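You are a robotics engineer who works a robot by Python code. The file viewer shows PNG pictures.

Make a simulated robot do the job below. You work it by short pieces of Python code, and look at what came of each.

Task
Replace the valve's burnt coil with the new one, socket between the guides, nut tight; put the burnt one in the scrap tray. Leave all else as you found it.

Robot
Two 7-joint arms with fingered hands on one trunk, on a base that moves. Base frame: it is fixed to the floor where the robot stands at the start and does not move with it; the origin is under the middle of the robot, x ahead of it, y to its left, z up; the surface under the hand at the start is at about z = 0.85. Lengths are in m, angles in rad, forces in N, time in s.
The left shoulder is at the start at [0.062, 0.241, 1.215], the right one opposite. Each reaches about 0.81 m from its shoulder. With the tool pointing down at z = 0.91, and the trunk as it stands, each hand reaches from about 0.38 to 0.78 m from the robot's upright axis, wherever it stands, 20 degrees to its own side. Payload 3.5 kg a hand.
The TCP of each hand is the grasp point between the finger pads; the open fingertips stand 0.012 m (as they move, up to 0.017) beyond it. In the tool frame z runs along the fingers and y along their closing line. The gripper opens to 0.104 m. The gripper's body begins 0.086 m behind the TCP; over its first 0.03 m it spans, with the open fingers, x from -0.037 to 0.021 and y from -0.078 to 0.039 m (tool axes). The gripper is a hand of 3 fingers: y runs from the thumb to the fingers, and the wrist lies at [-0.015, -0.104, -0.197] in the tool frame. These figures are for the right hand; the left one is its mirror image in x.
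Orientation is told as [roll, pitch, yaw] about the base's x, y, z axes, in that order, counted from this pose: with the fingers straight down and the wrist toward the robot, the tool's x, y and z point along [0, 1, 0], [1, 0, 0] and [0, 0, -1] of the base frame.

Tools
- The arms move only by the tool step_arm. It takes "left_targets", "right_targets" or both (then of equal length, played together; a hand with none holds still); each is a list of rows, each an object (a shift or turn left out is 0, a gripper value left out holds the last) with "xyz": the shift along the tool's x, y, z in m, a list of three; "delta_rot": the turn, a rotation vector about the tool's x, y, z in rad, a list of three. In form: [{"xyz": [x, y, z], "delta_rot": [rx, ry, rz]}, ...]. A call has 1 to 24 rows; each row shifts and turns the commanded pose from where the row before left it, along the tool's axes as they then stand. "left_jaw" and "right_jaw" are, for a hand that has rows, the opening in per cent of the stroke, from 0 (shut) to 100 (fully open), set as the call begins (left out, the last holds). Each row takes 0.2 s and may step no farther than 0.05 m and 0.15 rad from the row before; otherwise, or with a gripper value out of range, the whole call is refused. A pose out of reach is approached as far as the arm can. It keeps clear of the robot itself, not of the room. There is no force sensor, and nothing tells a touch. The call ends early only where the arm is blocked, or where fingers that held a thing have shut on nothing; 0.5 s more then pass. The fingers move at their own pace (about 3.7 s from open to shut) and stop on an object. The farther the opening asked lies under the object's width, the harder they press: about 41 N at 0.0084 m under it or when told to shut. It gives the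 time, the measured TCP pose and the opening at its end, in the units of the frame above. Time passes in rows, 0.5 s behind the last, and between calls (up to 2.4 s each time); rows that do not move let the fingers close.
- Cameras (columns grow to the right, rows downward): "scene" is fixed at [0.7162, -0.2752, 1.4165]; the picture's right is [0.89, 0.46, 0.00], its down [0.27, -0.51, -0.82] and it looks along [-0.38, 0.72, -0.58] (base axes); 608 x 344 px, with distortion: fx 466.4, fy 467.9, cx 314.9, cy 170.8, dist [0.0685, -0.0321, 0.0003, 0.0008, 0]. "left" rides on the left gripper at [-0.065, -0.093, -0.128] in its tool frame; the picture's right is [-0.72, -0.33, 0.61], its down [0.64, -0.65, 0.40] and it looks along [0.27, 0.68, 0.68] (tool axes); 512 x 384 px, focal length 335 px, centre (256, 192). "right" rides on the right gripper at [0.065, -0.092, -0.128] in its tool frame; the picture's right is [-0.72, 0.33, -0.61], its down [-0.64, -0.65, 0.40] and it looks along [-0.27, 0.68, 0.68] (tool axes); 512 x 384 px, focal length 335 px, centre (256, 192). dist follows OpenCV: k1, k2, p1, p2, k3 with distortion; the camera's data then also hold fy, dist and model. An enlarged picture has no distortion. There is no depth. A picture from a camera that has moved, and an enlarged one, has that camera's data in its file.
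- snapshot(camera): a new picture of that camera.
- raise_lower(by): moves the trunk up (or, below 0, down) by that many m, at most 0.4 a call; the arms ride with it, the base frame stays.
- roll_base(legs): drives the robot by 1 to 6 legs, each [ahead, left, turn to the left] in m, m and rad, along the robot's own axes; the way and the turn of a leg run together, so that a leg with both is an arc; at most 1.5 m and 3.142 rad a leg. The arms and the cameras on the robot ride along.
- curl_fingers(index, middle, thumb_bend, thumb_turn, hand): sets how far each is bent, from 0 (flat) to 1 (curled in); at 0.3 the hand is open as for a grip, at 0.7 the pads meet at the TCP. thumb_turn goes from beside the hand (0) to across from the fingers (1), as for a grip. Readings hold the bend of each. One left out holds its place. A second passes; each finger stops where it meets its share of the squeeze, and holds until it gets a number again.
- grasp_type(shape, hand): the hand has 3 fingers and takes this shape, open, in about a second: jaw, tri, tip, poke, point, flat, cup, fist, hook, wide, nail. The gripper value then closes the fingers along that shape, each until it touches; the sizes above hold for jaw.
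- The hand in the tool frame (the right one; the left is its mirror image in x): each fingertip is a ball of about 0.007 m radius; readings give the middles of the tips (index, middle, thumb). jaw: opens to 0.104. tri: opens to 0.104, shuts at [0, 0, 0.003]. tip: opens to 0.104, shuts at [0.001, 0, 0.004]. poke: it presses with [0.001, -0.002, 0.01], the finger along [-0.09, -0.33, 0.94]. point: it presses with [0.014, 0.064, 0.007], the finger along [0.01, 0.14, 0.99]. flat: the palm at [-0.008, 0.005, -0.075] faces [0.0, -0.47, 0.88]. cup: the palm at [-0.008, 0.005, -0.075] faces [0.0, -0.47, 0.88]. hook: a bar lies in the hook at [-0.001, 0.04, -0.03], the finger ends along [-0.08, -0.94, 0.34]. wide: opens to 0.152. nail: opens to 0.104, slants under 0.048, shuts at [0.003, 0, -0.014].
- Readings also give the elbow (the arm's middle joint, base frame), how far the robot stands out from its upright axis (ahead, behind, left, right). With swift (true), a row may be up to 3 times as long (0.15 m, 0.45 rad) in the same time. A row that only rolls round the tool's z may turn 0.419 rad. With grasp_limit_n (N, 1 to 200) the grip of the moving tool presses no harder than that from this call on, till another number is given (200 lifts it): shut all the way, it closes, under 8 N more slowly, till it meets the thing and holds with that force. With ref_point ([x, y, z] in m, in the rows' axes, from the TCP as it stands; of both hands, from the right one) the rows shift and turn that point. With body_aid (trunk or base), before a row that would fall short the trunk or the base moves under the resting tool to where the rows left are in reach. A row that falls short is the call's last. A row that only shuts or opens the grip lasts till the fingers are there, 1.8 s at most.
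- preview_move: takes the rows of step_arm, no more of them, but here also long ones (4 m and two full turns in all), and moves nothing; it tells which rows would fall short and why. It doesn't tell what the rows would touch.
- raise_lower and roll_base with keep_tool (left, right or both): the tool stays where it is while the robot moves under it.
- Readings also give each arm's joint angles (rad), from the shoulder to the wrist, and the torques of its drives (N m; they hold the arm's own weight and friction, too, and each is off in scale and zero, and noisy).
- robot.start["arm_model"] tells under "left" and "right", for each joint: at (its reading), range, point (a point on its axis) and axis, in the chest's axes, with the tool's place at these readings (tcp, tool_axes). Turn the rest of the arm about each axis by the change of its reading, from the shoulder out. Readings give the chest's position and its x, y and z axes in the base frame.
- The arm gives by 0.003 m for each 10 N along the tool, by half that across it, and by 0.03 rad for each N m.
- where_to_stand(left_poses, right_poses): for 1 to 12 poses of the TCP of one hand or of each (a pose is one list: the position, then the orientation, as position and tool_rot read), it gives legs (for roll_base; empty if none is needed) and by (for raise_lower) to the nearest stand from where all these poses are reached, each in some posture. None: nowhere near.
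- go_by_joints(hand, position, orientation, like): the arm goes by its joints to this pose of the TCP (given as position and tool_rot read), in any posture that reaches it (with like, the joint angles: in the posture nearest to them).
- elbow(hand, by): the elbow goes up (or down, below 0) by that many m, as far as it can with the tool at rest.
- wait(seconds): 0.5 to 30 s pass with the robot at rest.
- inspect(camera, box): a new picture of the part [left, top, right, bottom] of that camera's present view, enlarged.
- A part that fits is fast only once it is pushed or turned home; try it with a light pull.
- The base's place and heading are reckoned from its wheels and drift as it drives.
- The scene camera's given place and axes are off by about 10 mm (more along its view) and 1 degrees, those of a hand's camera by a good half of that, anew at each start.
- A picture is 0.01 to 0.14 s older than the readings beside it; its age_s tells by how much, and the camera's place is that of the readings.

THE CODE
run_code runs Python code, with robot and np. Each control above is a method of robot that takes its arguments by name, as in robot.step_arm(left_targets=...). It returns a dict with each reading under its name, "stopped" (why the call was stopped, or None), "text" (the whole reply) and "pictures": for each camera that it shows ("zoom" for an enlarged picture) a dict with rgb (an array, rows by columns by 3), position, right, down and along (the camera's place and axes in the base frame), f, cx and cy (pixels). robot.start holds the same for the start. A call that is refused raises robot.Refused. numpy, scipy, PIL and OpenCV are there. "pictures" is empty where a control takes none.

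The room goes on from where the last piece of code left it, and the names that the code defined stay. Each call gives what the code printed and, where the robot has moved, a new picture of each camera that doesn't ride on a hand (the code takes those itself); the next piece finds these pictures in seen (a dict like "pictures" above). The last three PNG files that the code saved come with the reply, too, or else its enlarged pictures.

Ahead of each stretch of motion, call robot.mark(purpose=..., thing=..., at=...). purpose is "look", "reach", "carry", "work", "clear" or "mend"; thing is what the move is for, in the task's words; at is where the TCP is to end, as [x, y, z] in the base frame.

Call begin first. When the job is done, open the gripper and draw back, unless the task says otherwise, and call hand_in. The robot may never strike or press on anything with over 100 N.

Request:
begin()

```text
The code runs in /workdir/runs/start0.
clock: 0.0
left_position: [0.4139, 0.391, 1.0893]
left_tool_rot: [0.001, -0.001, -0.001]
left_opening: 0.1034
left_shape: jaw
left_bend: [0.3, 0.3, 0.3, 0.97]
left_fingertips: [[-0.0058, 0.0581, 0.0028], [0.0108, 0.0594, 0.0046], [-0.0002, -0.0594, 0.0019]]
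left_joint angles: [0.394, 1.166, 0.253, 2.238, 1.187, -1.693, 0.517]
left_joint torques: [6.34, 7.49, 4.22, 1.16, -0.19, 0.7, 0.18]
left_elbow: [0.119, 0.5204, 1.1161]
right_position: [0.4976, 0.0392, 1.1681]
right_tool_rot: [0.0, 0.0, 0.0]
right_opening: 0.1033
right_shape: jaw
right_bend: [0.3, 0.3, 0.3, 0.97]
right_fingertips: [[0.0065, 0.0577, 0.0035], [-0.0113, 0.0588, 0.0044], [0.0002, -0.0588, 0.0016]]
right_joint angles: [1.724, 0.028, -1.103, 1.576, 0.913, -1.937, 1.272]
right_joint torques: [13.0, -0.01, 5.79, 0.8, -0.45, 0.27, 0.08]
right_elbow: [0.3625, -0.2228, 1.2401]
trunk travel left (down, up): [-0.312, 0.442]
robot x, y, heading: [-0.0024, 0.0009, -0.007]
stands out: [0.574, 0.24, 0.596, 0.305]
chest position: [0.042, 0.0004, 1.2183]
chest axes: [[0.993, 0.0, -0.118], [0.0, 1.0, 0.0], [0.118, 0.0, 0.993]]
at 0 s; pictures: scene
```

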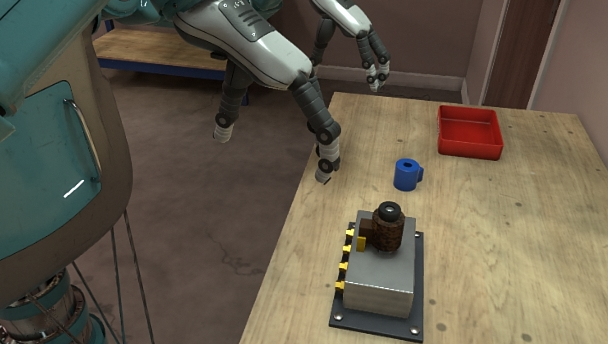

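```python
from PIL import Image
import json
def save(p,name,scale=1):
    im=Image.fromarray(np.asarray(p['rgb']).astype(np.uint8))
    if scale!=1: im=im.resize((int(im.width*scale),int(im.height*scale)),Image.LANCZOS)
    im.save(name)
print(robot.start.keys())
print({k:v for k,v in robot.start['pictures']['scene'].items() if k!='rgb'})
r=robot.inspect(camera='scene',box=[320,180,440,344])
z=r['pictures']['zoom']; print({k:v for k,v in z.items() if k!='rgb'}, z['rgb'].shape); save(z,'a.png')
z0=z
rl=robot.snapshot(camera='left'); save(rl['pictures']['left'],'l.png',2)
rr=robot.snapshot(camera='right'); save(rr['pictures']['right'],'r.png',2)
print(rr['text'])
print(robot.start['arm_model'])
```

```text
dict_keys(['stopped', 'text', 'clock', 'left_position', 'left_tool_rot', 'left_opening', 'left_shape', 'left_bend', 'left_fingertips', 'left_joint angles', 'left_joint torques', 'left_elbow', 'right_position', 'right_tool_rot', 'right_opening', 'right_shape', 'right_bend', 'right_fingertips', 'right_joint angles', 'right_joint torques', 'right_elbow', 'trunk travel left (down, up)', 'robot x, y, heading', 'stands out', 'chest position', 'chest axes', 'pictures', 'arm_model'])
{'position': array([ 0.7162, -0.2752,  1.4165]), 'right': array([0.8855, 0.4645, 0.    ]), 'down': array([ 0.2674, -0.5097, -0.8177]), 'along': array([-0.3799,  0.7241, -0.5756]), 'f': 466.4, 'cx': 314.9, 'cy': 170.8, 'fy': 467.9, 'dist': array([ 0.0685, -0.0321,  0.0003,  0.0008,  0.    ]), 'model': 'radial', 'age_s': 0.025}
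{'position': array([ 0.7162, -0.2752,  1.4165]), 'right': array([0.8855, 0.4645, 0.    ]), 'down': array([ 0.2674, -0.5097, -0.8177]), 'along': array([-0.3799,  0.7241, -0.5756]), 'f': 995.0, 'cx': 165.9, 'cy': -19.5, 'age_s': 0.025} (346, 608, 3)
taken
{'left': {'at': [0.3941, 1.16623, 0.25377, 2.23751, 1.187, -1.69227, 0.51732], 'range': [[-1.15192, 2.96706], [-0.40143, 2.56563], [-2.56563, 2.56563], [0.03491, 2.51327], [-2.86234, 2.86234], [-2.00713, 2.00713], [-3.00197, 3.00197]], 'point': [[0.02, 0.1735, 0.0], [0.02, 0.2405, 0.0], [0.0337, 0.3237, -0.0329], [0.0887, 0.5206, -0.0928], [0.1545, 0.4994, -0.0297], [0.2566, 0.4065, 0.0999], [0.2946, 0.4065, 0.0602]], 'axis': [[0.0, -1.0, 0.0], [0.9234, 0.0, 0.3839], [-0.1512, -0.9192, 0.3635], [0.5735, -0.3811, -0.7252], [-0.5392, 0.4908, -0.6843], [-0.3571, -0.8692, -0.342], [-0.6917, 0.0, 0.7222]], 'slides': [False, False, False, False, False, False, False], 'tcp': [0.3835, 0.3914, -0.0837], 'tool_axes': [[-0.0001, 1.0, -0.0001], [0.993, 0.0001, 0.1178], [0.1178, -0.0001, -0.993]]}, 'right': {'at': [1.72386, 0.0281, -1.1034, 1.57568, 0.91211, -1.93662, 1.27217], 'range': [[-1.15192, 2.96706], [-0.40143, 2.56563], [-2.56563, 2.56563], [0.03491, 2.51327], [-2.86234, 2.86234], [-2.00713, 2.00713], [-3.00197, 3.00197]], 'point': [[0.02, -0.1735, 0.0], [0.02, -0.2405, 0.0], [0.1094, -0.2431, 0.0138], [0.3167, -0.2234, 0.0589], [0.3407, -0.1445, 0.1032], [0.3315, 0.0244, 0.1881], [0.3696, 0.0244, 0.1484]], 'axis': [[0.0, -1.0, 0.0], [0.1525, 0.0, -0.9883], [0.9879, -0.0282, 0.1524], [-0.1486, -0.4503, 0.8804], [-0.0486, 0.8925, 0.4483], [0.6901, -0.2945, 0.6611], [0.6917, -0.0003, -0.7222]], 'slides': [False, False, False, False, False, False, False], 'tcp': [0.4585, 0.0395, 0.0045], 'tool_axes': [[0.0004, 1.0, 0.0], [0.993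, -0.0004, 0.1178], [0.1178, -0.0001, -0.993]]}}
at 0 s; pictures: a.png, l.png, r.png
```

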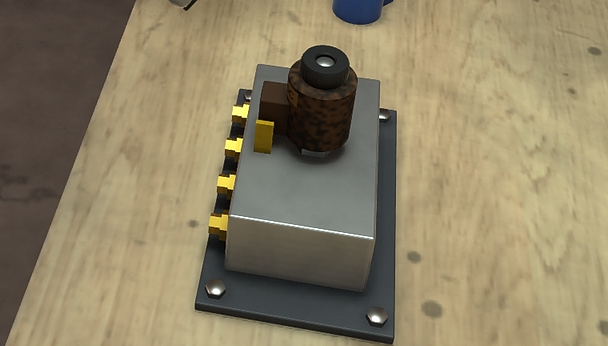

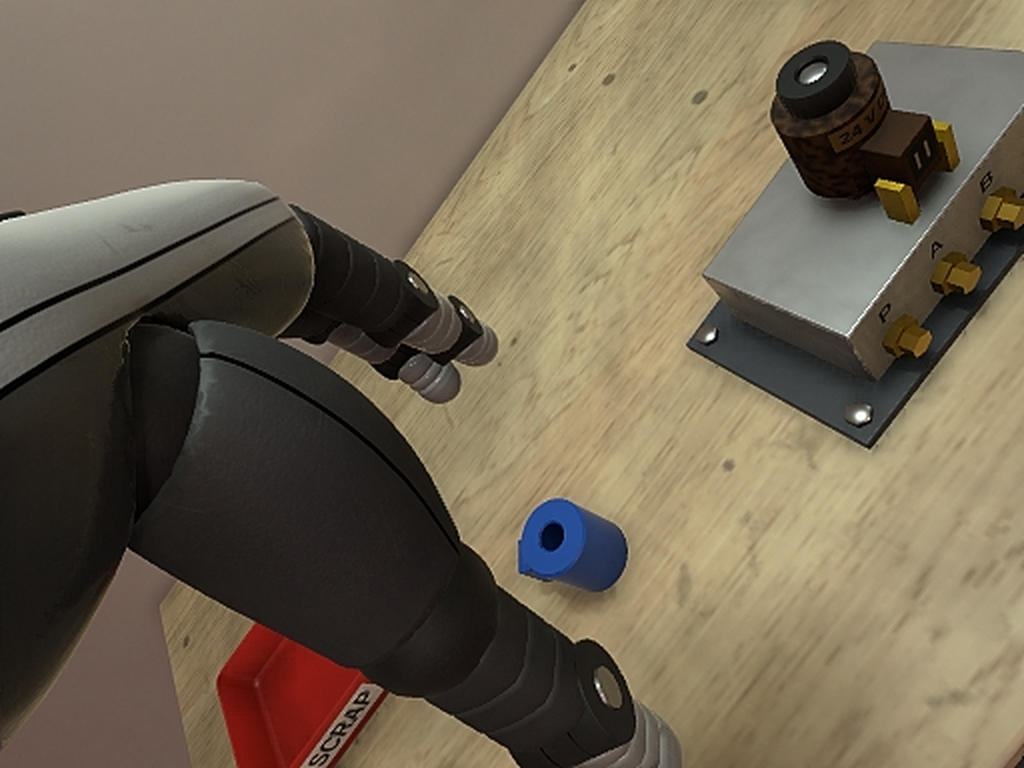

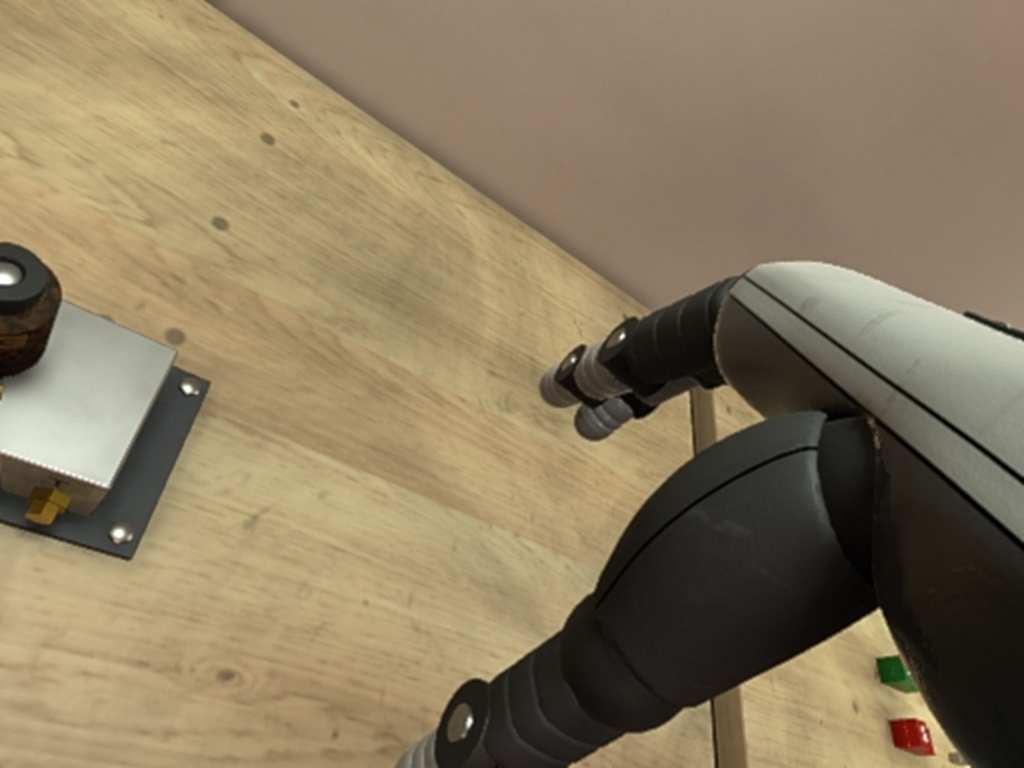

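```python
def meta(p): return {k:v for k,v in p.items() if k!='rgb'}
def zoom(cam,box,name,scale=2):
    z=robot.inspect(camera=cam,box=box)['pictures']['zoom']; save(z,name,scale); print(name,meta(z),z['rgb'].shape); return z
zs1=zoom('scene',[340,195,442,253],'a.png')
zl1=zoom('left',[370,10,498,106],'b.png')
zl2=zoom('left',[245,240,330,304],'c.png')
```

```text
a.png {'position': array([ 0.7162, -0.2752,  1.4165]), 'right': array([0.8855, 0.4645, 0.    ]), 'down': array([ 0.2674, -0.5097, -0.8177]), 'along': array([-0.3799,  0.7241, -0.5756]), 'f': 2789.4, 'cx': -148.7, 'cy': -143.3, 'age_s': 0.025} (346, 608, 3)
b.png {'position': array([0.3211, 0.3267, 1.2172]), 'right': array([-0.3271, -0.7201, -0.6119]), 'down': array([-0.6525,  0.6405, -0.405 ]), 'along': array([ 0.6835,  0.2667, -0.6794]), 'f': 1338.7, 'cx': -456.0, 'cy': 728.0, 'age_s': 0.023} (384, 512, 3)
c.png {'position': array([0.3211, 0.3267, 1.2172]), 'right': array([-0.3271, -0.7201, -0.6119]), 'down': array([-0.6525,  0.6405, -0.405 ]), 'along': array([ 0.6835,  0.2667, -0.6794]), 'f': 2008.0, 'cx': 67.0, 'cy': -288.0, 'age_s': 0.023} (384, 512, 3)
at 0 s; pictures: a.png, b.png, c.png
```

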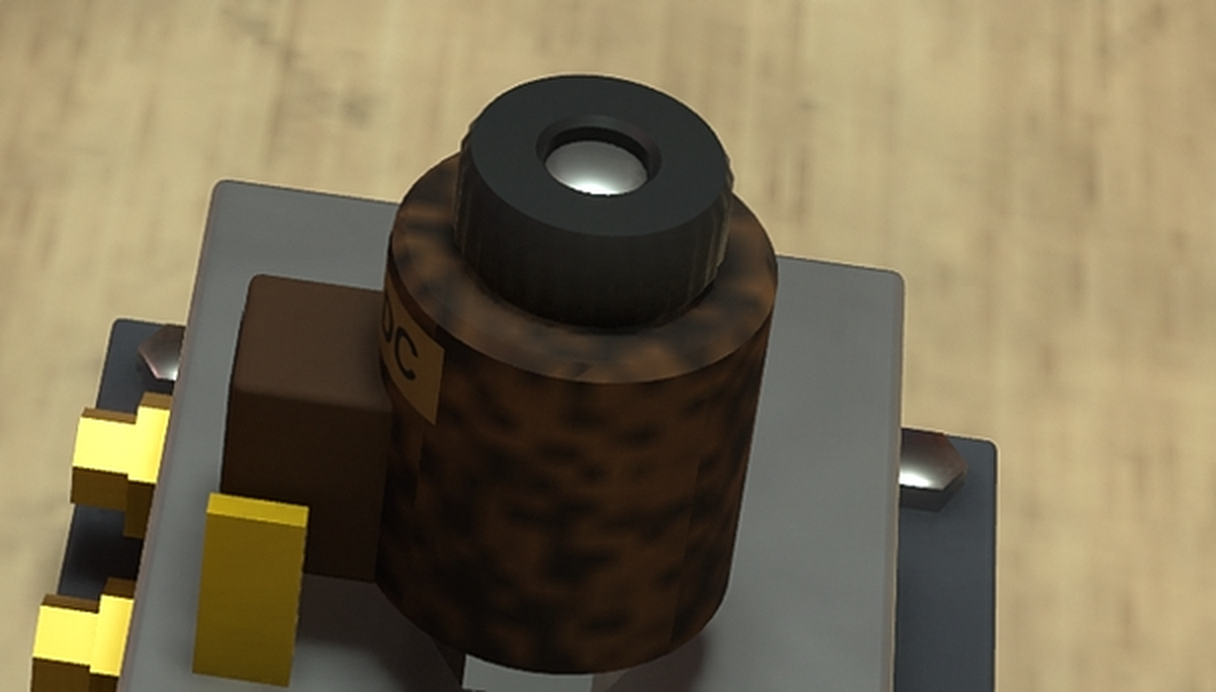

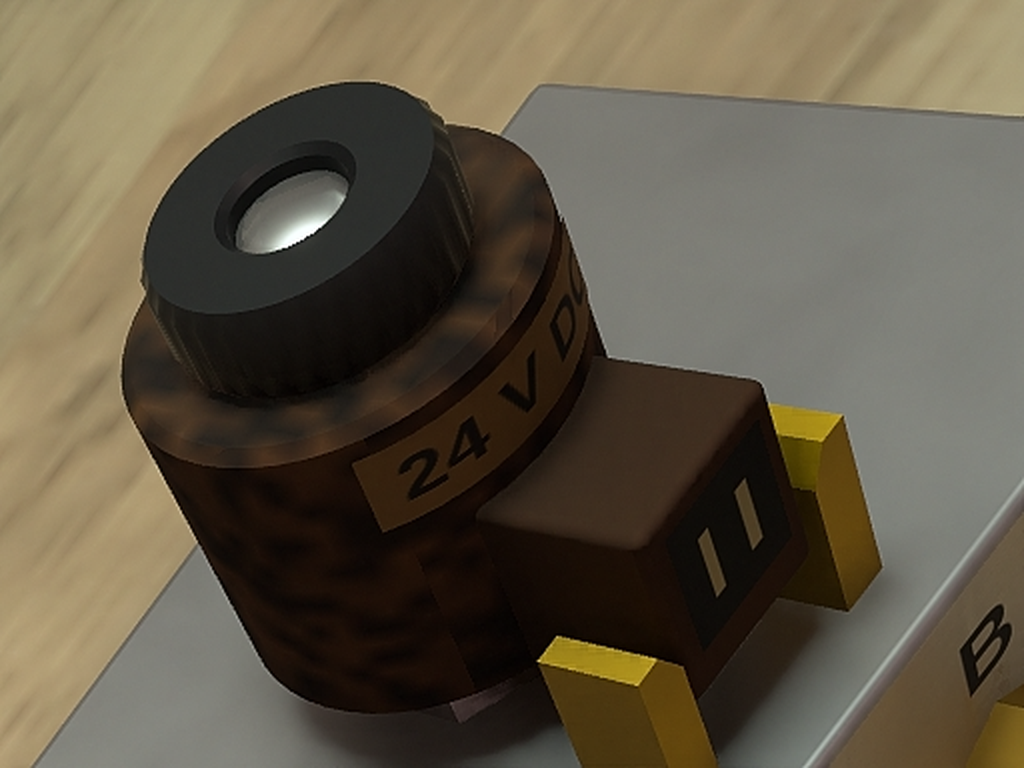

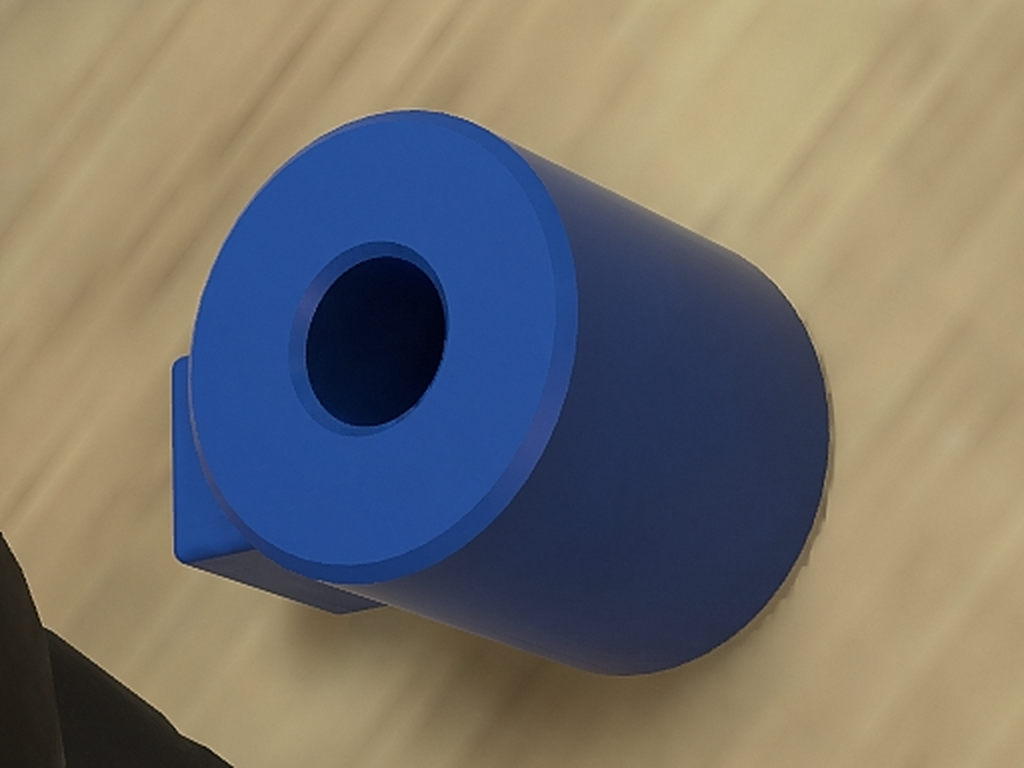

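```python
zs2=zoom('scene',[360,145,462,203],'a.png')
zs3=zoom('scene',[400,90,540,170],'b.png')
zr1=zoom('right',[0,110,128,206],'c.png')
```

```text
a.png {'position': array([ 0.7162, -0.2752,  1.4165]), 'right': array([0.8855, 0.4645, 0.    ]), 'down': array([ 0.2674, -0.5097, -0.8177]), 'along': array([-0.3799,  0.7241, -0.5756]), 'f': 2793.4, 'cx': -268.3, 'cy': 153.6, 'age_s': 0.025} (346, 608, 3)
b.png {'position': array([ 0.7162, -0.2752,  1.4165]), 'right': array([0.8855, 0.4645, 0.    ]), 'down': array([ 0.2674, -0.5097, -0.8177]), 'along': array([-0.3799,  0.7241, -0.5756]), 'f': 2031.0, 'cx': -363.3, 'cy': 349.0, 'age_s': 0.025} (346, 608, 3)
c.png {'position': array([0.4069, 0.1047, 1.2951]), 'right': array([ 0.3268, -0.7188,  0.6136]), 'down': array([-0.6531, -0.641 , -0.4032]), 'along': array([ 0.6831, -0.269 , -0.6789]), 'f': 1338.7, 'cx': 1024.0, 'cy': 328.0, 'age_s': 0.038} (384, 512, 3)
at 0 s; pictures: a.png, b.png, c.png
```

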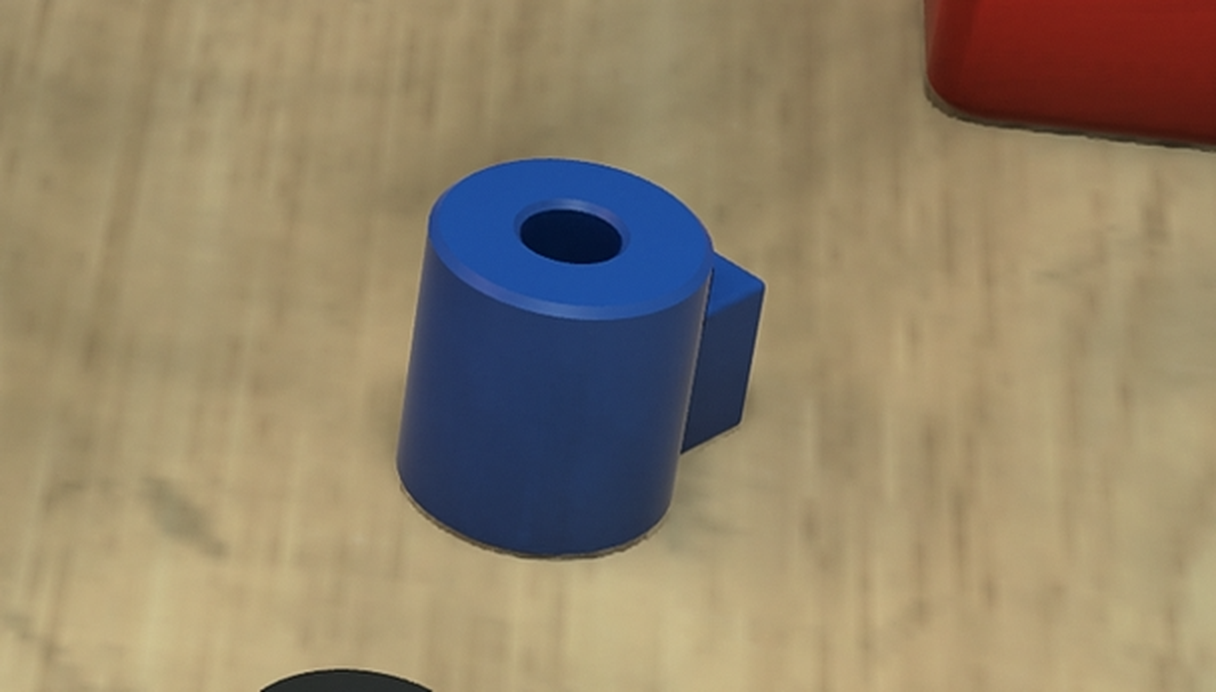

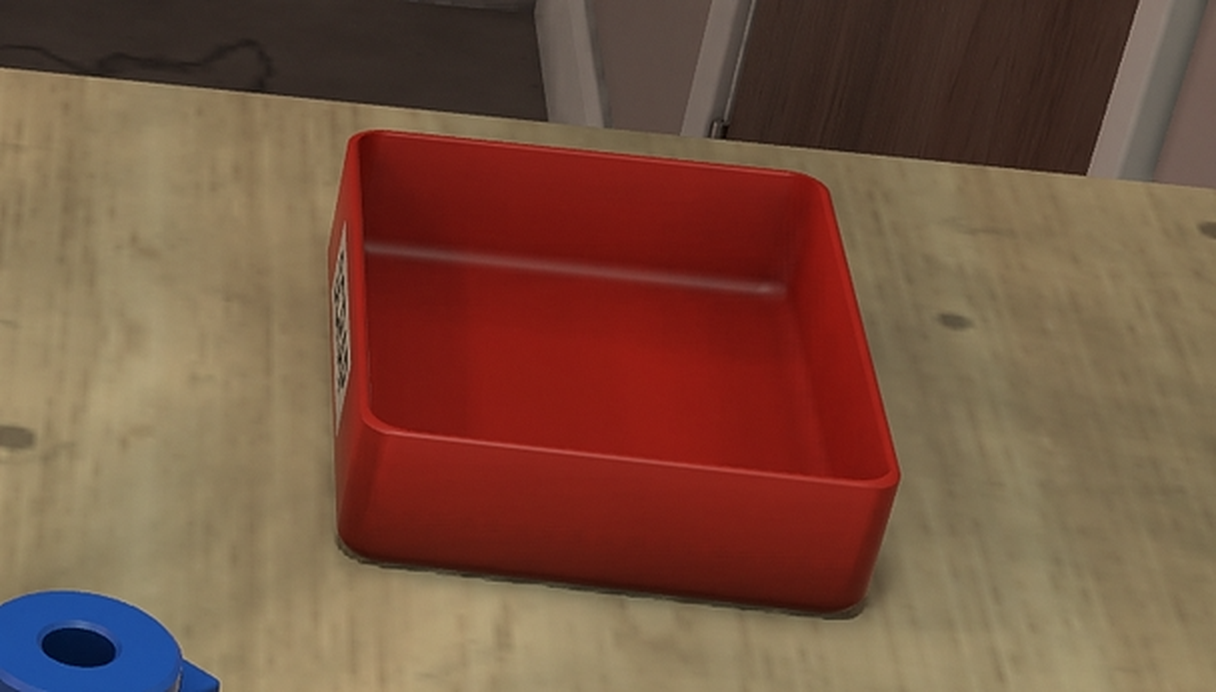

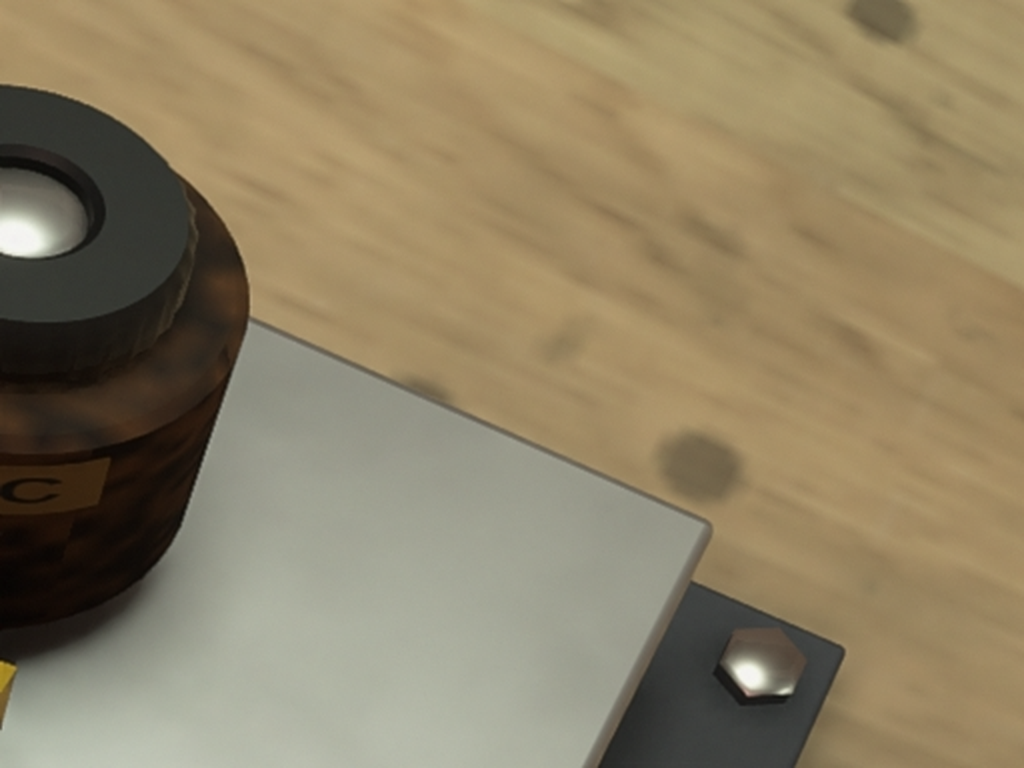

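```python
zs4=zoom('scene',[260,200,514,344],'a.png')
zl3=zoom('left',[300,70,512,229],'b.png')
zr2=zoom('right',[0,120,220,285],'c.png')
```

```text
a.png {'position': array([ 0.7162, -0.2752,  1.4165]), 'right': array([0.8855, 0.4645, 0.    ]), 'down': array([ 0.2674, -0.5097, -0.8177]), 'along': array([-0.3799,  0.7241, -0.5756]), 'f': 1127.5, 'cx': 132.5, 'cy': -68.7, 'age_s': 0.025} (346, 608, 3)
b.png {'position': array([0.3211, 0.3267, 1.2172]), 'right': array([-0.3271, -0.7201, -0.6119]), 'down': array([-0.6525,  0.6405, -0.405 ]), 'along': array([ 0.6835,  0.2667, -0.6794]), 'f': 808.3, 'cx': -106.3, 'cy': 294.6, 'age_s': 0.023} (384, 512, 3)
c.png {'position': array([0.4069, 0.1047, 1.2951]), 'right': array([ 0.3268, -0.7188,  0.6136]), 'down': array([-0.6531, -0.641 , -0.4032]), 'along': array([ 0.6831, -0.269 , -0.6789]), 'f': 778.9, 'cx': 595.8, 'cy': 167.6, 'age_s': 0.038} (384, 512, 3)
at 0 s; pictures: a.png, b.png, c.png
```

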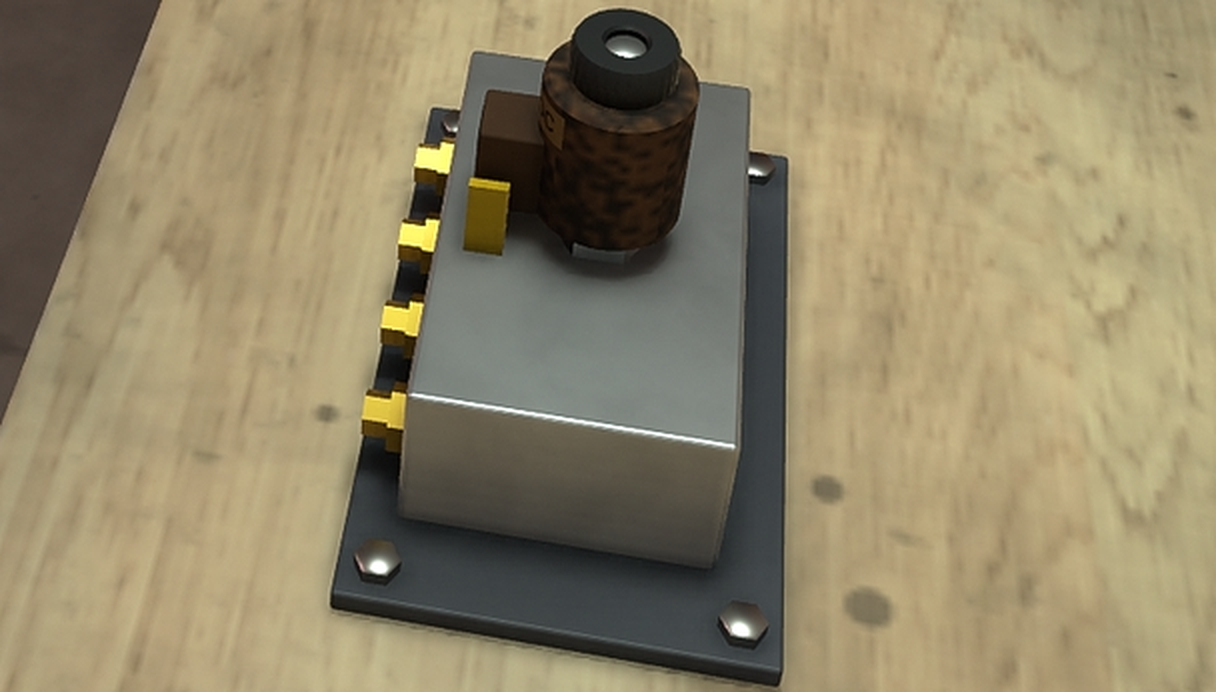

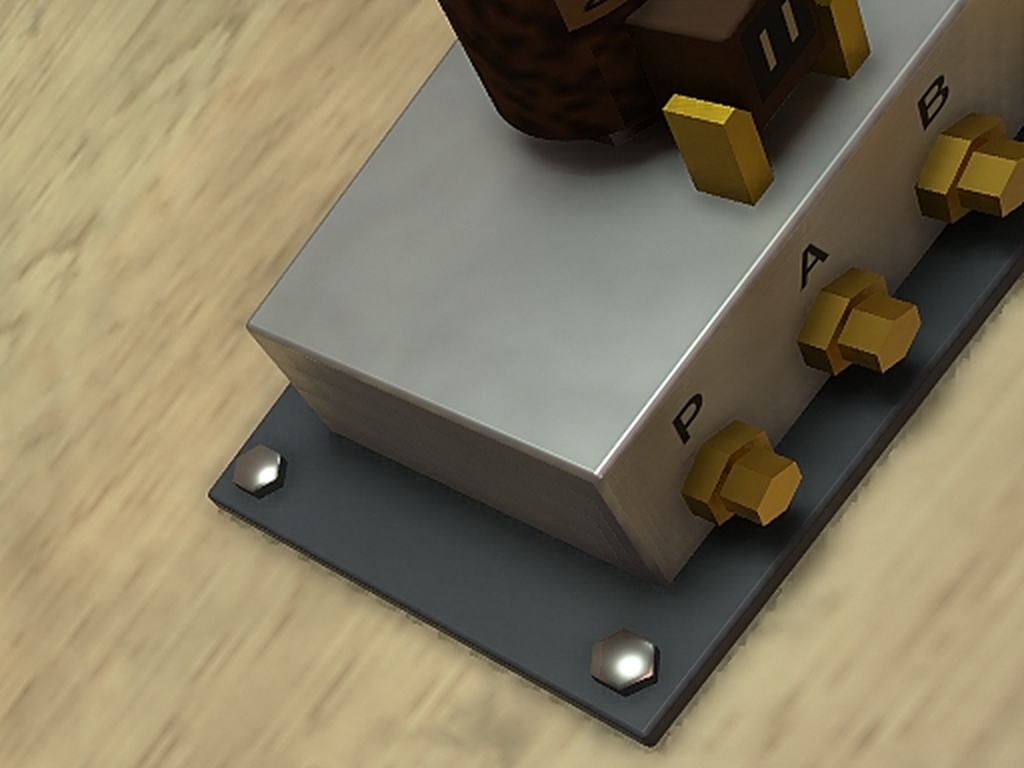

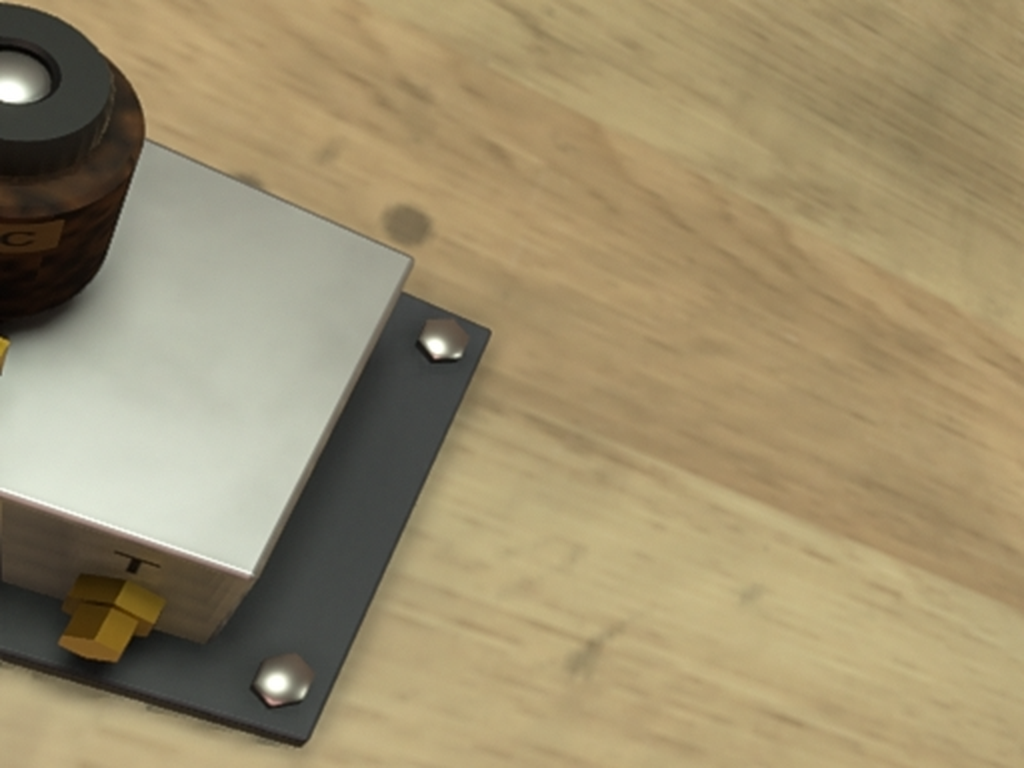

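```python
from scipy.spatial.transform import Rotation as Rot
from scipy.optimize import least_squares
np.set_printoptions(precision=4,suppress=True,linewidth=160)
def camR(p):
    M=np.array([p['right'],p['down'],p['along']]).T
    U,_,Vt=np.linalg.svd(M); return U@Vt
corr={'scene':np.zeros(6),'left':np.zeros(6),'right':np.zeros(6)}
def campose(p,c):
    R=camR(p); return np.array(p['position'])+R@c[:3], R@Rot.from_rotvec(c[3:]).as_matrix()
def proj(p,X,c,s=2):
    o,R=campose(p,c); q=(np.atleast_2d(X)-o)@R
    return np.squeeze(np.c_[p['f']*q[:,0]/q[:,2]+p['cx'],p['f']*q[:,1]/q[:,2]+p['cy']]*s)
def ray(p,uv,c,s=2):
    o,R=campose(p,c); d=R@np.array([(uv[0]/s-p['cx'])/p['f'],(uv[1]/s-p['cy'])/p['f'],1]); return o,d/np.linalg.norm(d)
def onz(p,uv,z,c,s=2):
    o,d=ray(p,uv,c,s); return o+d*(z-o[2])/d[2]
for z in (zs1,zs2,zs3,zs4): z['cam']='scene'
for z in (zl1,zl2,zl3): z['cam']='left'
for z in (zr1,zr2): z['cam']='right'
obs={'nut':[(zs1,(598,154)),(zl1,(286,198)),(zr1,(22,202))],
'A':[(zs4,(472,52)),(zl3,(598,476))],
'B':[(zs4,(750,88)),(zl3,(247,326))],
'C':[(zs4,(409,395)),(zr2,(253,577))],
'D':[(zs4,(738,447)),(zr2,(413,260)),(zl1,(540,84))],
'pNR':[(zs4,(331,594)),(zr2,(305,738))],
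'pFR':[(zs4,(782,673)),(zr2,(491,330))],
'pNL':[(zs4,(430,108)),(zl3,(650,738))],
'pFL':[(zs4,(788,157)),(zl3,(208,495))],
'blue':[(zs2,(572,232)),(zl2,(370,338))],
'knot':[(zs4,(868,607)),(zr2,(407,224))],
'gR_to':[(zs1,(207,515)),(zl1,(843,414))],
'sock_b':[(zs2,(765,285)),(zl2,(176,562))],
}
names=list(obs)
def tri(ob):
    A=np.zeros((3,3));b=np.zeros(3)
    for p,uv in ob:
        o,d=ray(p,uv,corr[p['cam']]); M=np.eye(3)-np.outer(d,d); A+=M;b+=M@o
    return np.linalg.solve(A,b)
X0=np.array([tri(obs[n]) for n in names])
for n,x in zip(names,X0): print(n,x,[ (proj(p,x,corr[p['cam']])-uv).round(1) for p,uv in obs[n]])
cams=['scene','left','right']
def res(v):
    c={k:v[6*i:6*i+6] for i,k in enumerate(cams)}; X=v[18:].reshape(-1,3); r=[]
    P=dict(zip(names,X))
    for n,x in P.items():
        for p,uv in obs[n]: r+=list((proj(p,x,c[p['cam']])-uv)/2.5)
    r+=list(c['scene']/np.array([.006,.006,.012,.01,.01,.01]))
    for k in ('left','right'): r+=list(c[k]/np.array([.0035,.0035,.006,.006,.006,.006]))
    for g in (['A','B','C','D'],['pNR','pFR','pNL','pFL']):
        zz=np.array([P[k][2] for k in g]); r+=list((zz-zz.mean())/0.0003)
    return np.array(r)
s=least_squares(res,np.r_[np.zeros(18),X0.ravel()]); v=s.x
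for i,k in enumerate(cams): corr[k]=v[6*i:6*i+6]; print(k,corr[k])
P=dict(zip(names,v[18:].reshape(-1,3)))
for n,x in P.items(): print(n,x,[ (proj(p,x,corr[p['cam']])-uv).round(1) for p,uv in obs[n]])
zl4=zoom('left',[180,130,265,210],'a.png'); zr3=zoom('right',[255,155,340,225],'b.png'); zs5=zoom('scene',[195,95,365,191],'c.png')
```

```text
nut [0.5693 0.2203 0.9908] [array([-48.6,  35. ]), array([17.1,  2.2]), array([  0. , -83.5])]
A [0.5006 0.2843 0.9166] [array([-6.2,  2.6]), array([-12.8,  -2.5])]
B [0.591  0.3118 0.9151] [array([-5.8,  3.7]), array([-9.7, -2.1])]
C [0.5431 0.1309 0.9169] [array([-20.8,   8.4]), array([  0.7, -29.5])]
D [0.6326 0.1573 0.9155] [array([-21. ,   9.6]), array([  7.1, -35. ]), array([17.9, 10.2])]
pNR [0.5365 0.0982 0.8622] [array([-16.8,   5.5]), array([  0.4, -21.4])]
pFR [0.6601 0.135  0.8572] [array([-20.8,  11.1]), array([  0.3, -22.6])]
pNL [0.4761 0.3083 0.8624] [array([-6.7,  2.4]), array([-13.6,  -3.5])]
pFL [0.6015 0.3462 0.8605] [array([-4.3,  2.7]), array([-6.7, -1.6])]
blue [0.5256 0.4738 0.9005] [array([-11. ,   8.9]), array([-22.5,  -6.5])]
knot [0.6754 0.1738 0.8498] [array([-19.8,  11.7]), array([  0.3, -22.7])]
gR_to [0.5368 0.1938 0.9451] [array([-19.7,   7.1]), array([-26.5,  -1.3])]
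sock_b [0.5453 0.5266 0.8618] [array([-20.9,  17.8]), array([-40.3, -11.8])]
scene [-0.0042  0.0049  0.004  -0.0016 -0.0027 -0.007 ]
left [ 0.0035  0.0007  0.0025 -0.0067 -0.0029  0.0074]
right [ 0.0012 -0.0051 -0.0076  0.0028  0.0008  0.004 ]
nut [0.5679 0.223  0.9872] [array([-2.2,  1.2]), array([-2.3, -0.6]), array([0. , 0.2])]
A [0.4974 0.2842 0.9104] [array([ 2.2, -1.5]), array([1.2, 0.1])]
B [0.5867 0.3117 0.9103] [array([-0.2, -2.7]), array([ 0.1, -1.4])]
C [0.5431 0.1333 0.9105] [array([-0.4,  1.6]), array([-0.8, -0.5])]
D [0.6325 0.1598 0.9105] [array([-0.8,  1.3]), array([ 1.3, -3.3]), array([1.4, 1.5])]
pNR [0.5367 0.1001 0.8551] [array([1.8, 0.4]), array([-0.4,  1.5])]
pFR [0.6606 0.1367 0.8551] [array([ 0.1, -0.3]), array([0.2, 0.2])]
pNL [0.473  0.3085 0.8551] [array([ 1.4, -0.3]), array([0.7, 0.3])]
pFL [0.5977 0.3467 0.8551] [array([ 2. , -2.1]), array([1.8, 0. ])]
blue [0.5215 0.4731 0.8965] [array([ 7.6, -6.4]), array([5.8, 1.5])]
knot [0.6757 0.176  0.8479] [array([ 1. , -0.6]), array([-0. ,  1.3])]
gR_to [0.5336 0.1936 0.9382] [array([-0.9,  0.3]), array([-0.7, -0.2])]
sock_b [0.5406 0.5256 0.8573] [array([-7.4,  6.6]), array([-6.3, -1.6])]
a.png {'position': array([0.3211, 0.3267, 1.2172]), 'right': array([-0.3271, -0.7201, -0.6119]), 'down': array([-0.6525,  0.6405, -0.405 ]), 'along': array([ 0.6835,  0.2667, -0.6794]), 'f': 1606.4, 'cx': 416.8, 'cy': 297.6, 'age_s': 0.023} (384, 512, 3)
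b.png {'position': array([0.4069, 0.1047, 1.2951]), 'right': array([ 0.3268, -0.7188,  0.6136]), 'down': array([-0.6531, -0.641 , -0.4032]), 'along': array([ 0.6831, -0.269 , -0.6789]), 'f': 1835.9, 'cx': 28.3, 'cy': 203.0, 'age_s': 0.038} (384, 512, 3)
c.png {'position': array([ 0.7162, -0.2752,  1.4165]), 'right': array([0.8855, 0.4645, 0.    ]), 'down': array([ 0.2674, -0.5097, -0.8177]), 'along': array([-0.3799,  0.7241, -0.5756]), 'f': 1673.6, 'cx': 428.4, 'cy': 272.0, 'age_s': 0.025} (346, 608, 3)
at 0 s; pictures: a.png, b.png, c.png
```

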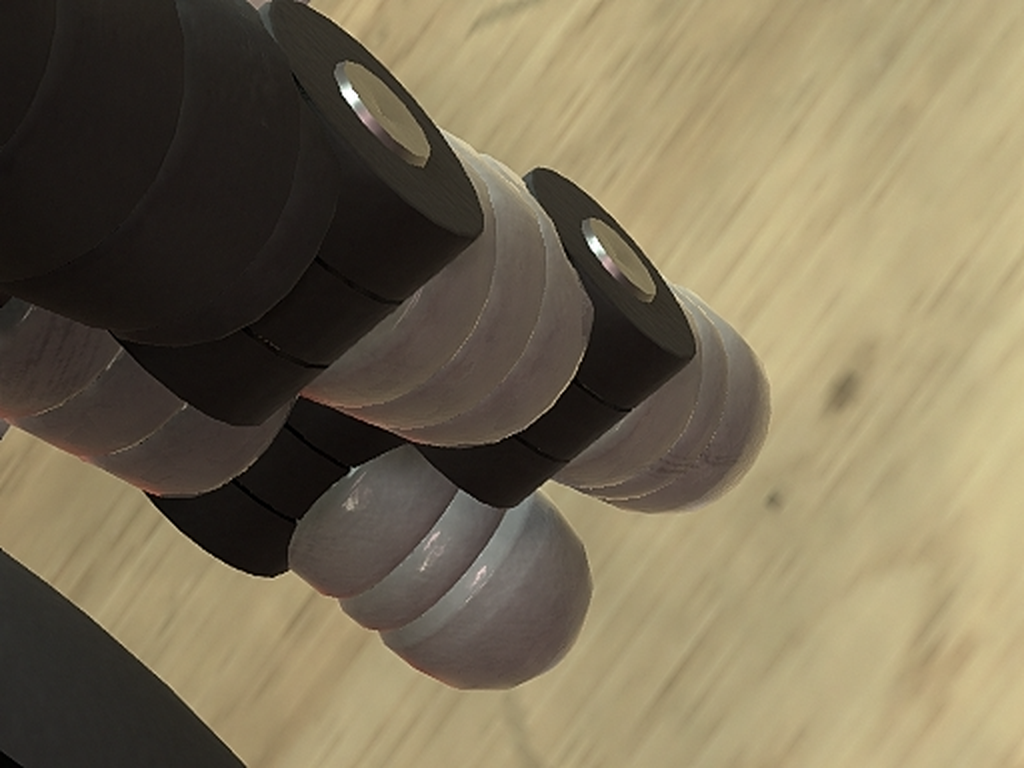

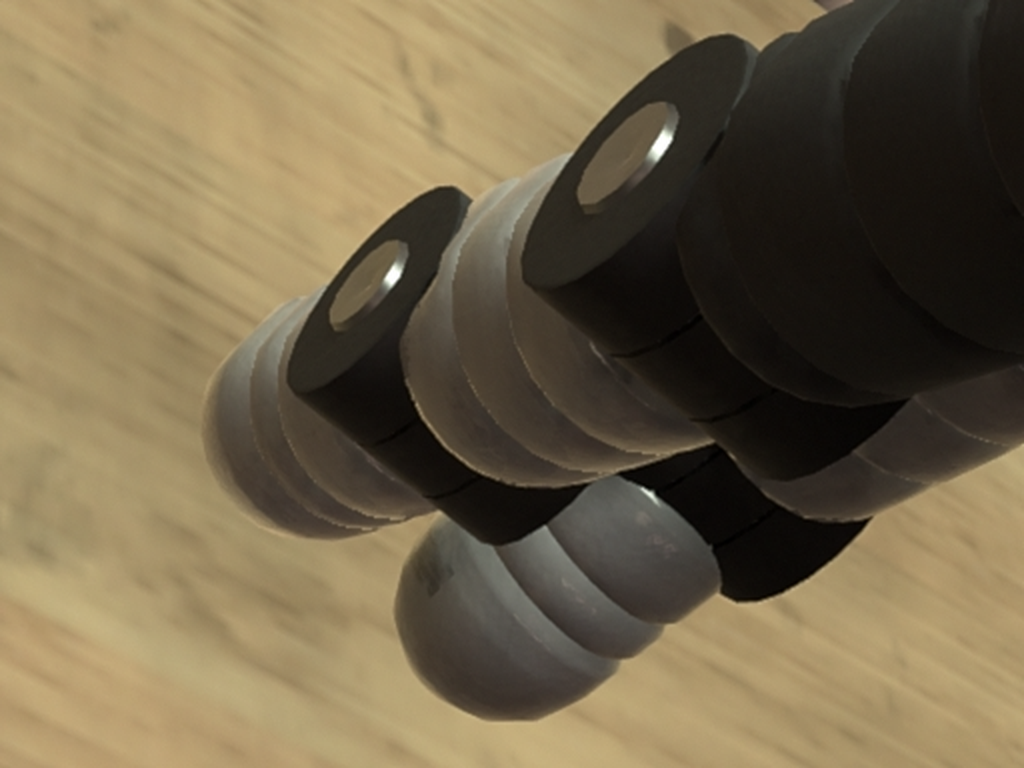

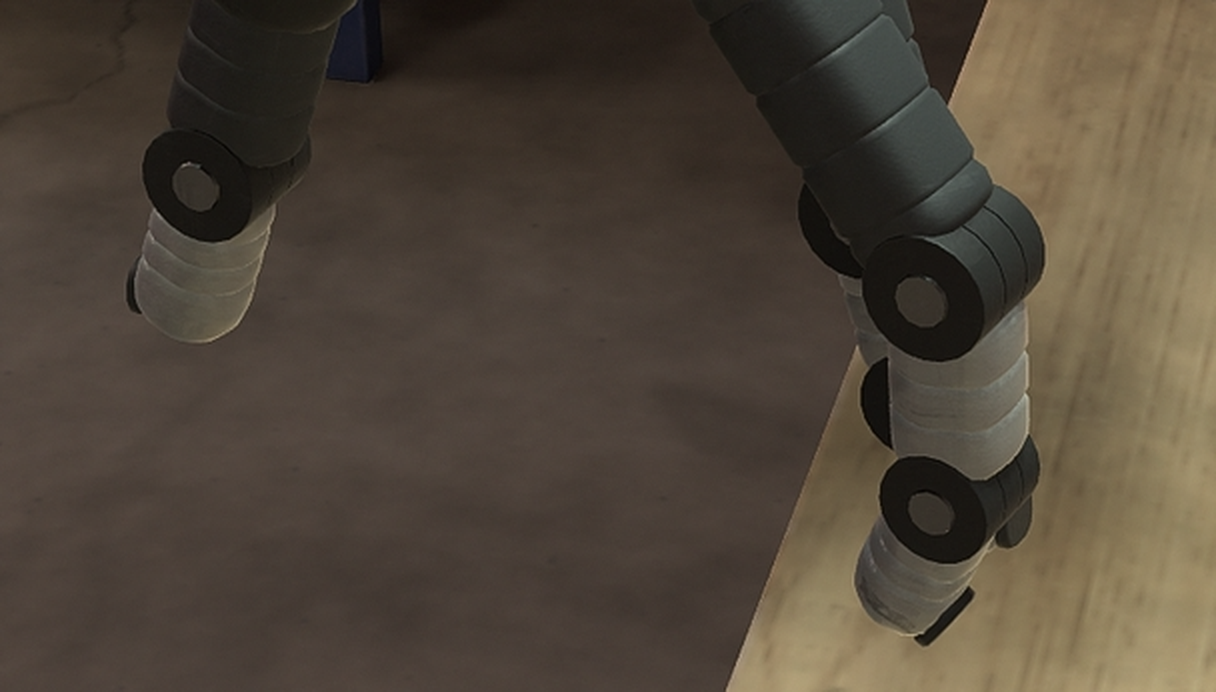

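```python
R0=np.array([[0,1,0],[1,0,0],[0,0,-1.]]).T
def toolR(rpy): return Rot.from_euler('xyz',rpy).as_matrix()@R0
def pose(st,h): return np.array(st[h+'_position']),toolR(st[h+'_tool_rot'])
def tips(st,h):
    p,R=pose(st,h); return p+np.array(st[h+'_fingertips'])@R.T
st=robot.start
print(proj(zl4,tips(st,'left'),corr['left']),proj(zl4,tips(st,'left'),np.zeros(6)))
print(proj(zr3,tips(st,'right'),corr['right']),proj(zr3,tips(st,'right'),np.zeros(6)))
print(proj(zs5,tips(st,'right'),corr['scene']),proj(zs5,tips(st,'right'),np.zeros(6)))
zs6=zoom('scene',[300,42,402,100],'a.png')
print(proj(zs6,tips(st,'left'),corr['scene']))
```

```text
[[ 606.6349  436.8339]
 [ 443.7173  601.7604]
 [1336.4499 2384.069 ]] [[ 655.3594  469.5786]
 [ 491.2572  630.9376]
 [1393.2117 2397.2529]]
[[ 218.5565  392.0599]
 [ 425.4036  576.717 ]
 [-561.6432 2554.9613]] [[ 249.7624  290.3083]
 [ 462.4288  485.1302]
 [-567.9282 2518.3791]]
[[949.1938 496.8614]
 [893.2529 575.3771]
 [193.5356 286.4492]] [[907.1351 539.337 ]
 [851.2883 618.6363]
 [158.7365 332.7868]]
a.png {'position': array([ 0.7162, -0.2752,  1.4165]), 'right': array([0.8855, 0.4645, 0.    ]), 'down': array([ 0.2674, -0.5097, -0.8177]), 'along': array([-0.3799,  0.7241, -0.5756]), 'f': 2791.2, 'cx': 88.9, 'cy': 765.3, 'age_s': 0.025} (346, 608, 3)
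[[898.8375 515.7746]
 [952.1509 484.3062]
 [154.8115 328.9372]]
at 0 s; pictures: a.png
```

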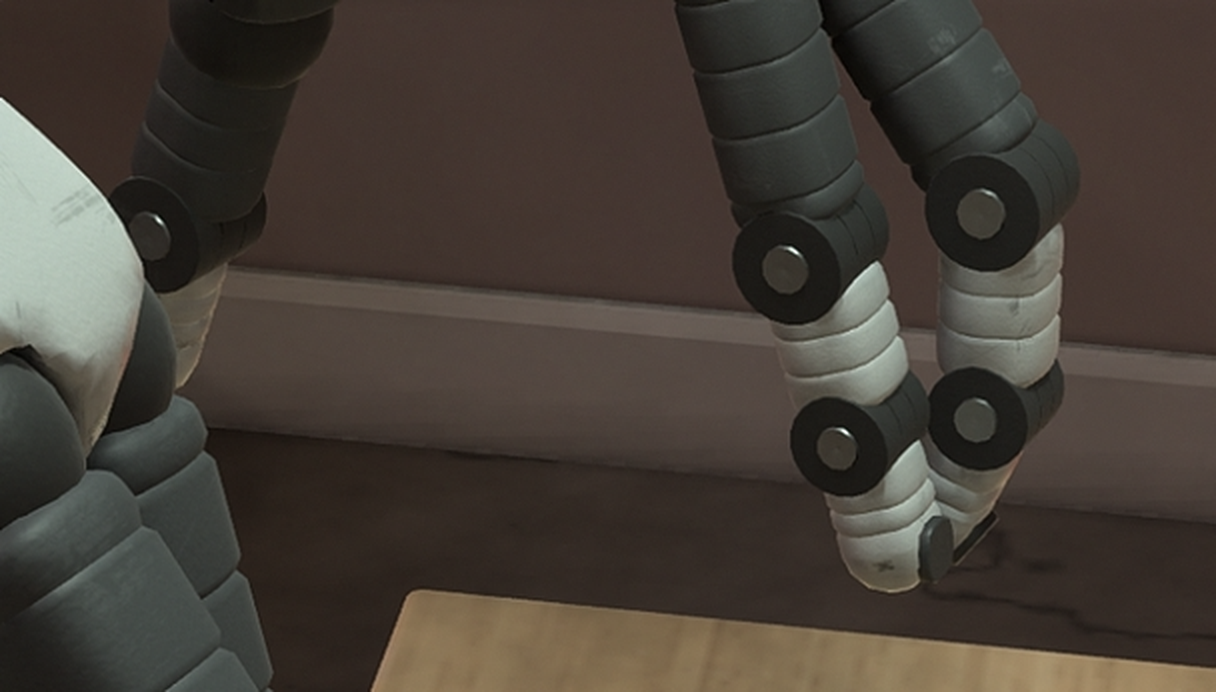

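```python
zs5['cam']=zs6['cam']='scene'; zl4['cam']='left'; zr3['cam']='right'
obs['sock_b']=[(zs2,(765,285)),(zl2,(173,360))]
tl=tips(st,'left');tr=tips(st,'right')
known=[(zl4,(659,400),tl[0],14),(zl4,(484,580),tl[1],14),(zr3,(329,413),tr[0],16),(zr3,(519,597),tr[1],16),
(zs5,(197,288),tr[2],8),(zs5,(910,578),tr[1],8),(zs6,(884,545),tl[0],8)]
def res2(v):
    c={k:v[6*i:6*i+6] for i,k in enumerate(cams)}
    r=list(res(v))
    for p,uv,X,sg in known: r+=list((proj(p,X,c[p['cam']])-uv)/sg)
    return np.array(r)
s=least_squares(res2,v); v=s.x
for i,k in enumerate(cams): corr[k]=v[6*i:6*i+6]; print(k,corr[k])
P=dict(zip(names,v[18:].reshape(-1,3)))
for n,x in P.items(): print(n,x,[ (proj(p,x,corr[p['cam']])-uv).round(1) for p,uv in obs[n]])
for p,uv,X,sg in known: print(proj(p,X,corr[p['cam']])-uv)
C=np.linalg.inv(s.jac.T@s.jac); print('sd nut',np.sqrt(np.diag(C))[18:21])
cs=corr['scene']
zn=P['nut'][2]
for uv in [(467,150),(728,168),(585,75),(610,236),(537,150),(661,160),(545,160),(650,168)]:
    x=onz(zs1,uv,zn,cs); print('nut rim',np.linalg.norm(x[:2]-P['nut'][:2]))
for uv in [(429,222),(712,250),(555,158),(514,230),(630,236),(520,233),(622,240)]:
    x=onz(zs2,uv,P['blue'][2],cs); print('blue rim',np.linalg.norm(x[:2]-P['blue'][:2]))
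```

```text
scene [-0.0096  0.008   0.0103  0.0071  0.0065 -0.0098]
left [-0.0003  0.003   0.0043 -0.0053  0.0006  0.0107]
right [-0.0048 -0.0065 -0.008   0.0034  0.0038  0.0071]
nut [0.5663 0.2269 0.9881] [array([-0.8,  0.9]), array([ 0.1, -0.3]), array([-0.3, -1.1])]
A [0.4966 0.2883 0.912 ] [array([ 1.3, -0.1]), array([0.6, 0.4])]
B [0.5854 0.3155 0.9119] [array([-1.6, -0.6]), array([-1.1, -1.1])]
C [0.5416 0.1379 0.912 ] [array([0.3, 0.3]), array([-0.2,  0.2])]
D [0.6303 0.164  0.912 ] [array([-1.1,  0.4]), array([ 1.5, -2.5]), array([0.8, 1. ])]
pNR [0.5354 0.1051 0.8573] [array([ 2.3, -0.9]), array([0.3, 2.1])]
pFR [0.6584 0.141  0.8573] [array([ 0.2, -1.1]), array([0.9, 0.4])]
pNL [0.4722 0.3127 0.8574] [array([-0.8,  1.4]), array([-0.5,  0.3])]
pFL [0.5964 0.3503 0.8574] [array([-0.4,  0.5]), array([-0.4,  0. ])]
blue [0.5209 0.4757 0.8997] [array([-0.8,  0.7]), array([-0.6, -0.2])]
knot [0.6737 0.1802 0.8501] [array([ 0.8, -0.5]), array([-0.,  1.])]
gR_to [0.5322 0.1979 0.9394] [array([-0.2,  0.1]), array([-0.2, -0.1])]
sock_b [0.5469 0.5072 0.8791] [array([ 0.9, -0.8]), array([0.8, 0.2])]
[-5.7563  3.9817]
[ 3.5453 -7.9283]
[-17.6501   4.528 ]
[-3.5734  3.5238]
[-4.4347 -0.0316]
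[-3.5207  2.4181]
[10.5811 -7.1922]
sd nut [0.001  0.0009 0.0011]
nut rim 0.015292940741980761
nut rim 0.015253472715866348
nut rim 0.01513292200681903
nut rim 0.014778669659430034
nut rim 0.007048741521320479
nut rim 0.007451897488325452
nut rim 0.006369481023736021
nut rim 0.00634354947922279
blue rim 0.022872849278300973
blue rim 0.022512192183811803
blue rim 0.022150665930463873
blue rim 0.009215590082542533
blue rim 0.009452941724868257
blue rim 0.008356642986640518
blue rim 0.00816314161568478
at 0 s; pictures: none, as the robot has not moved
```

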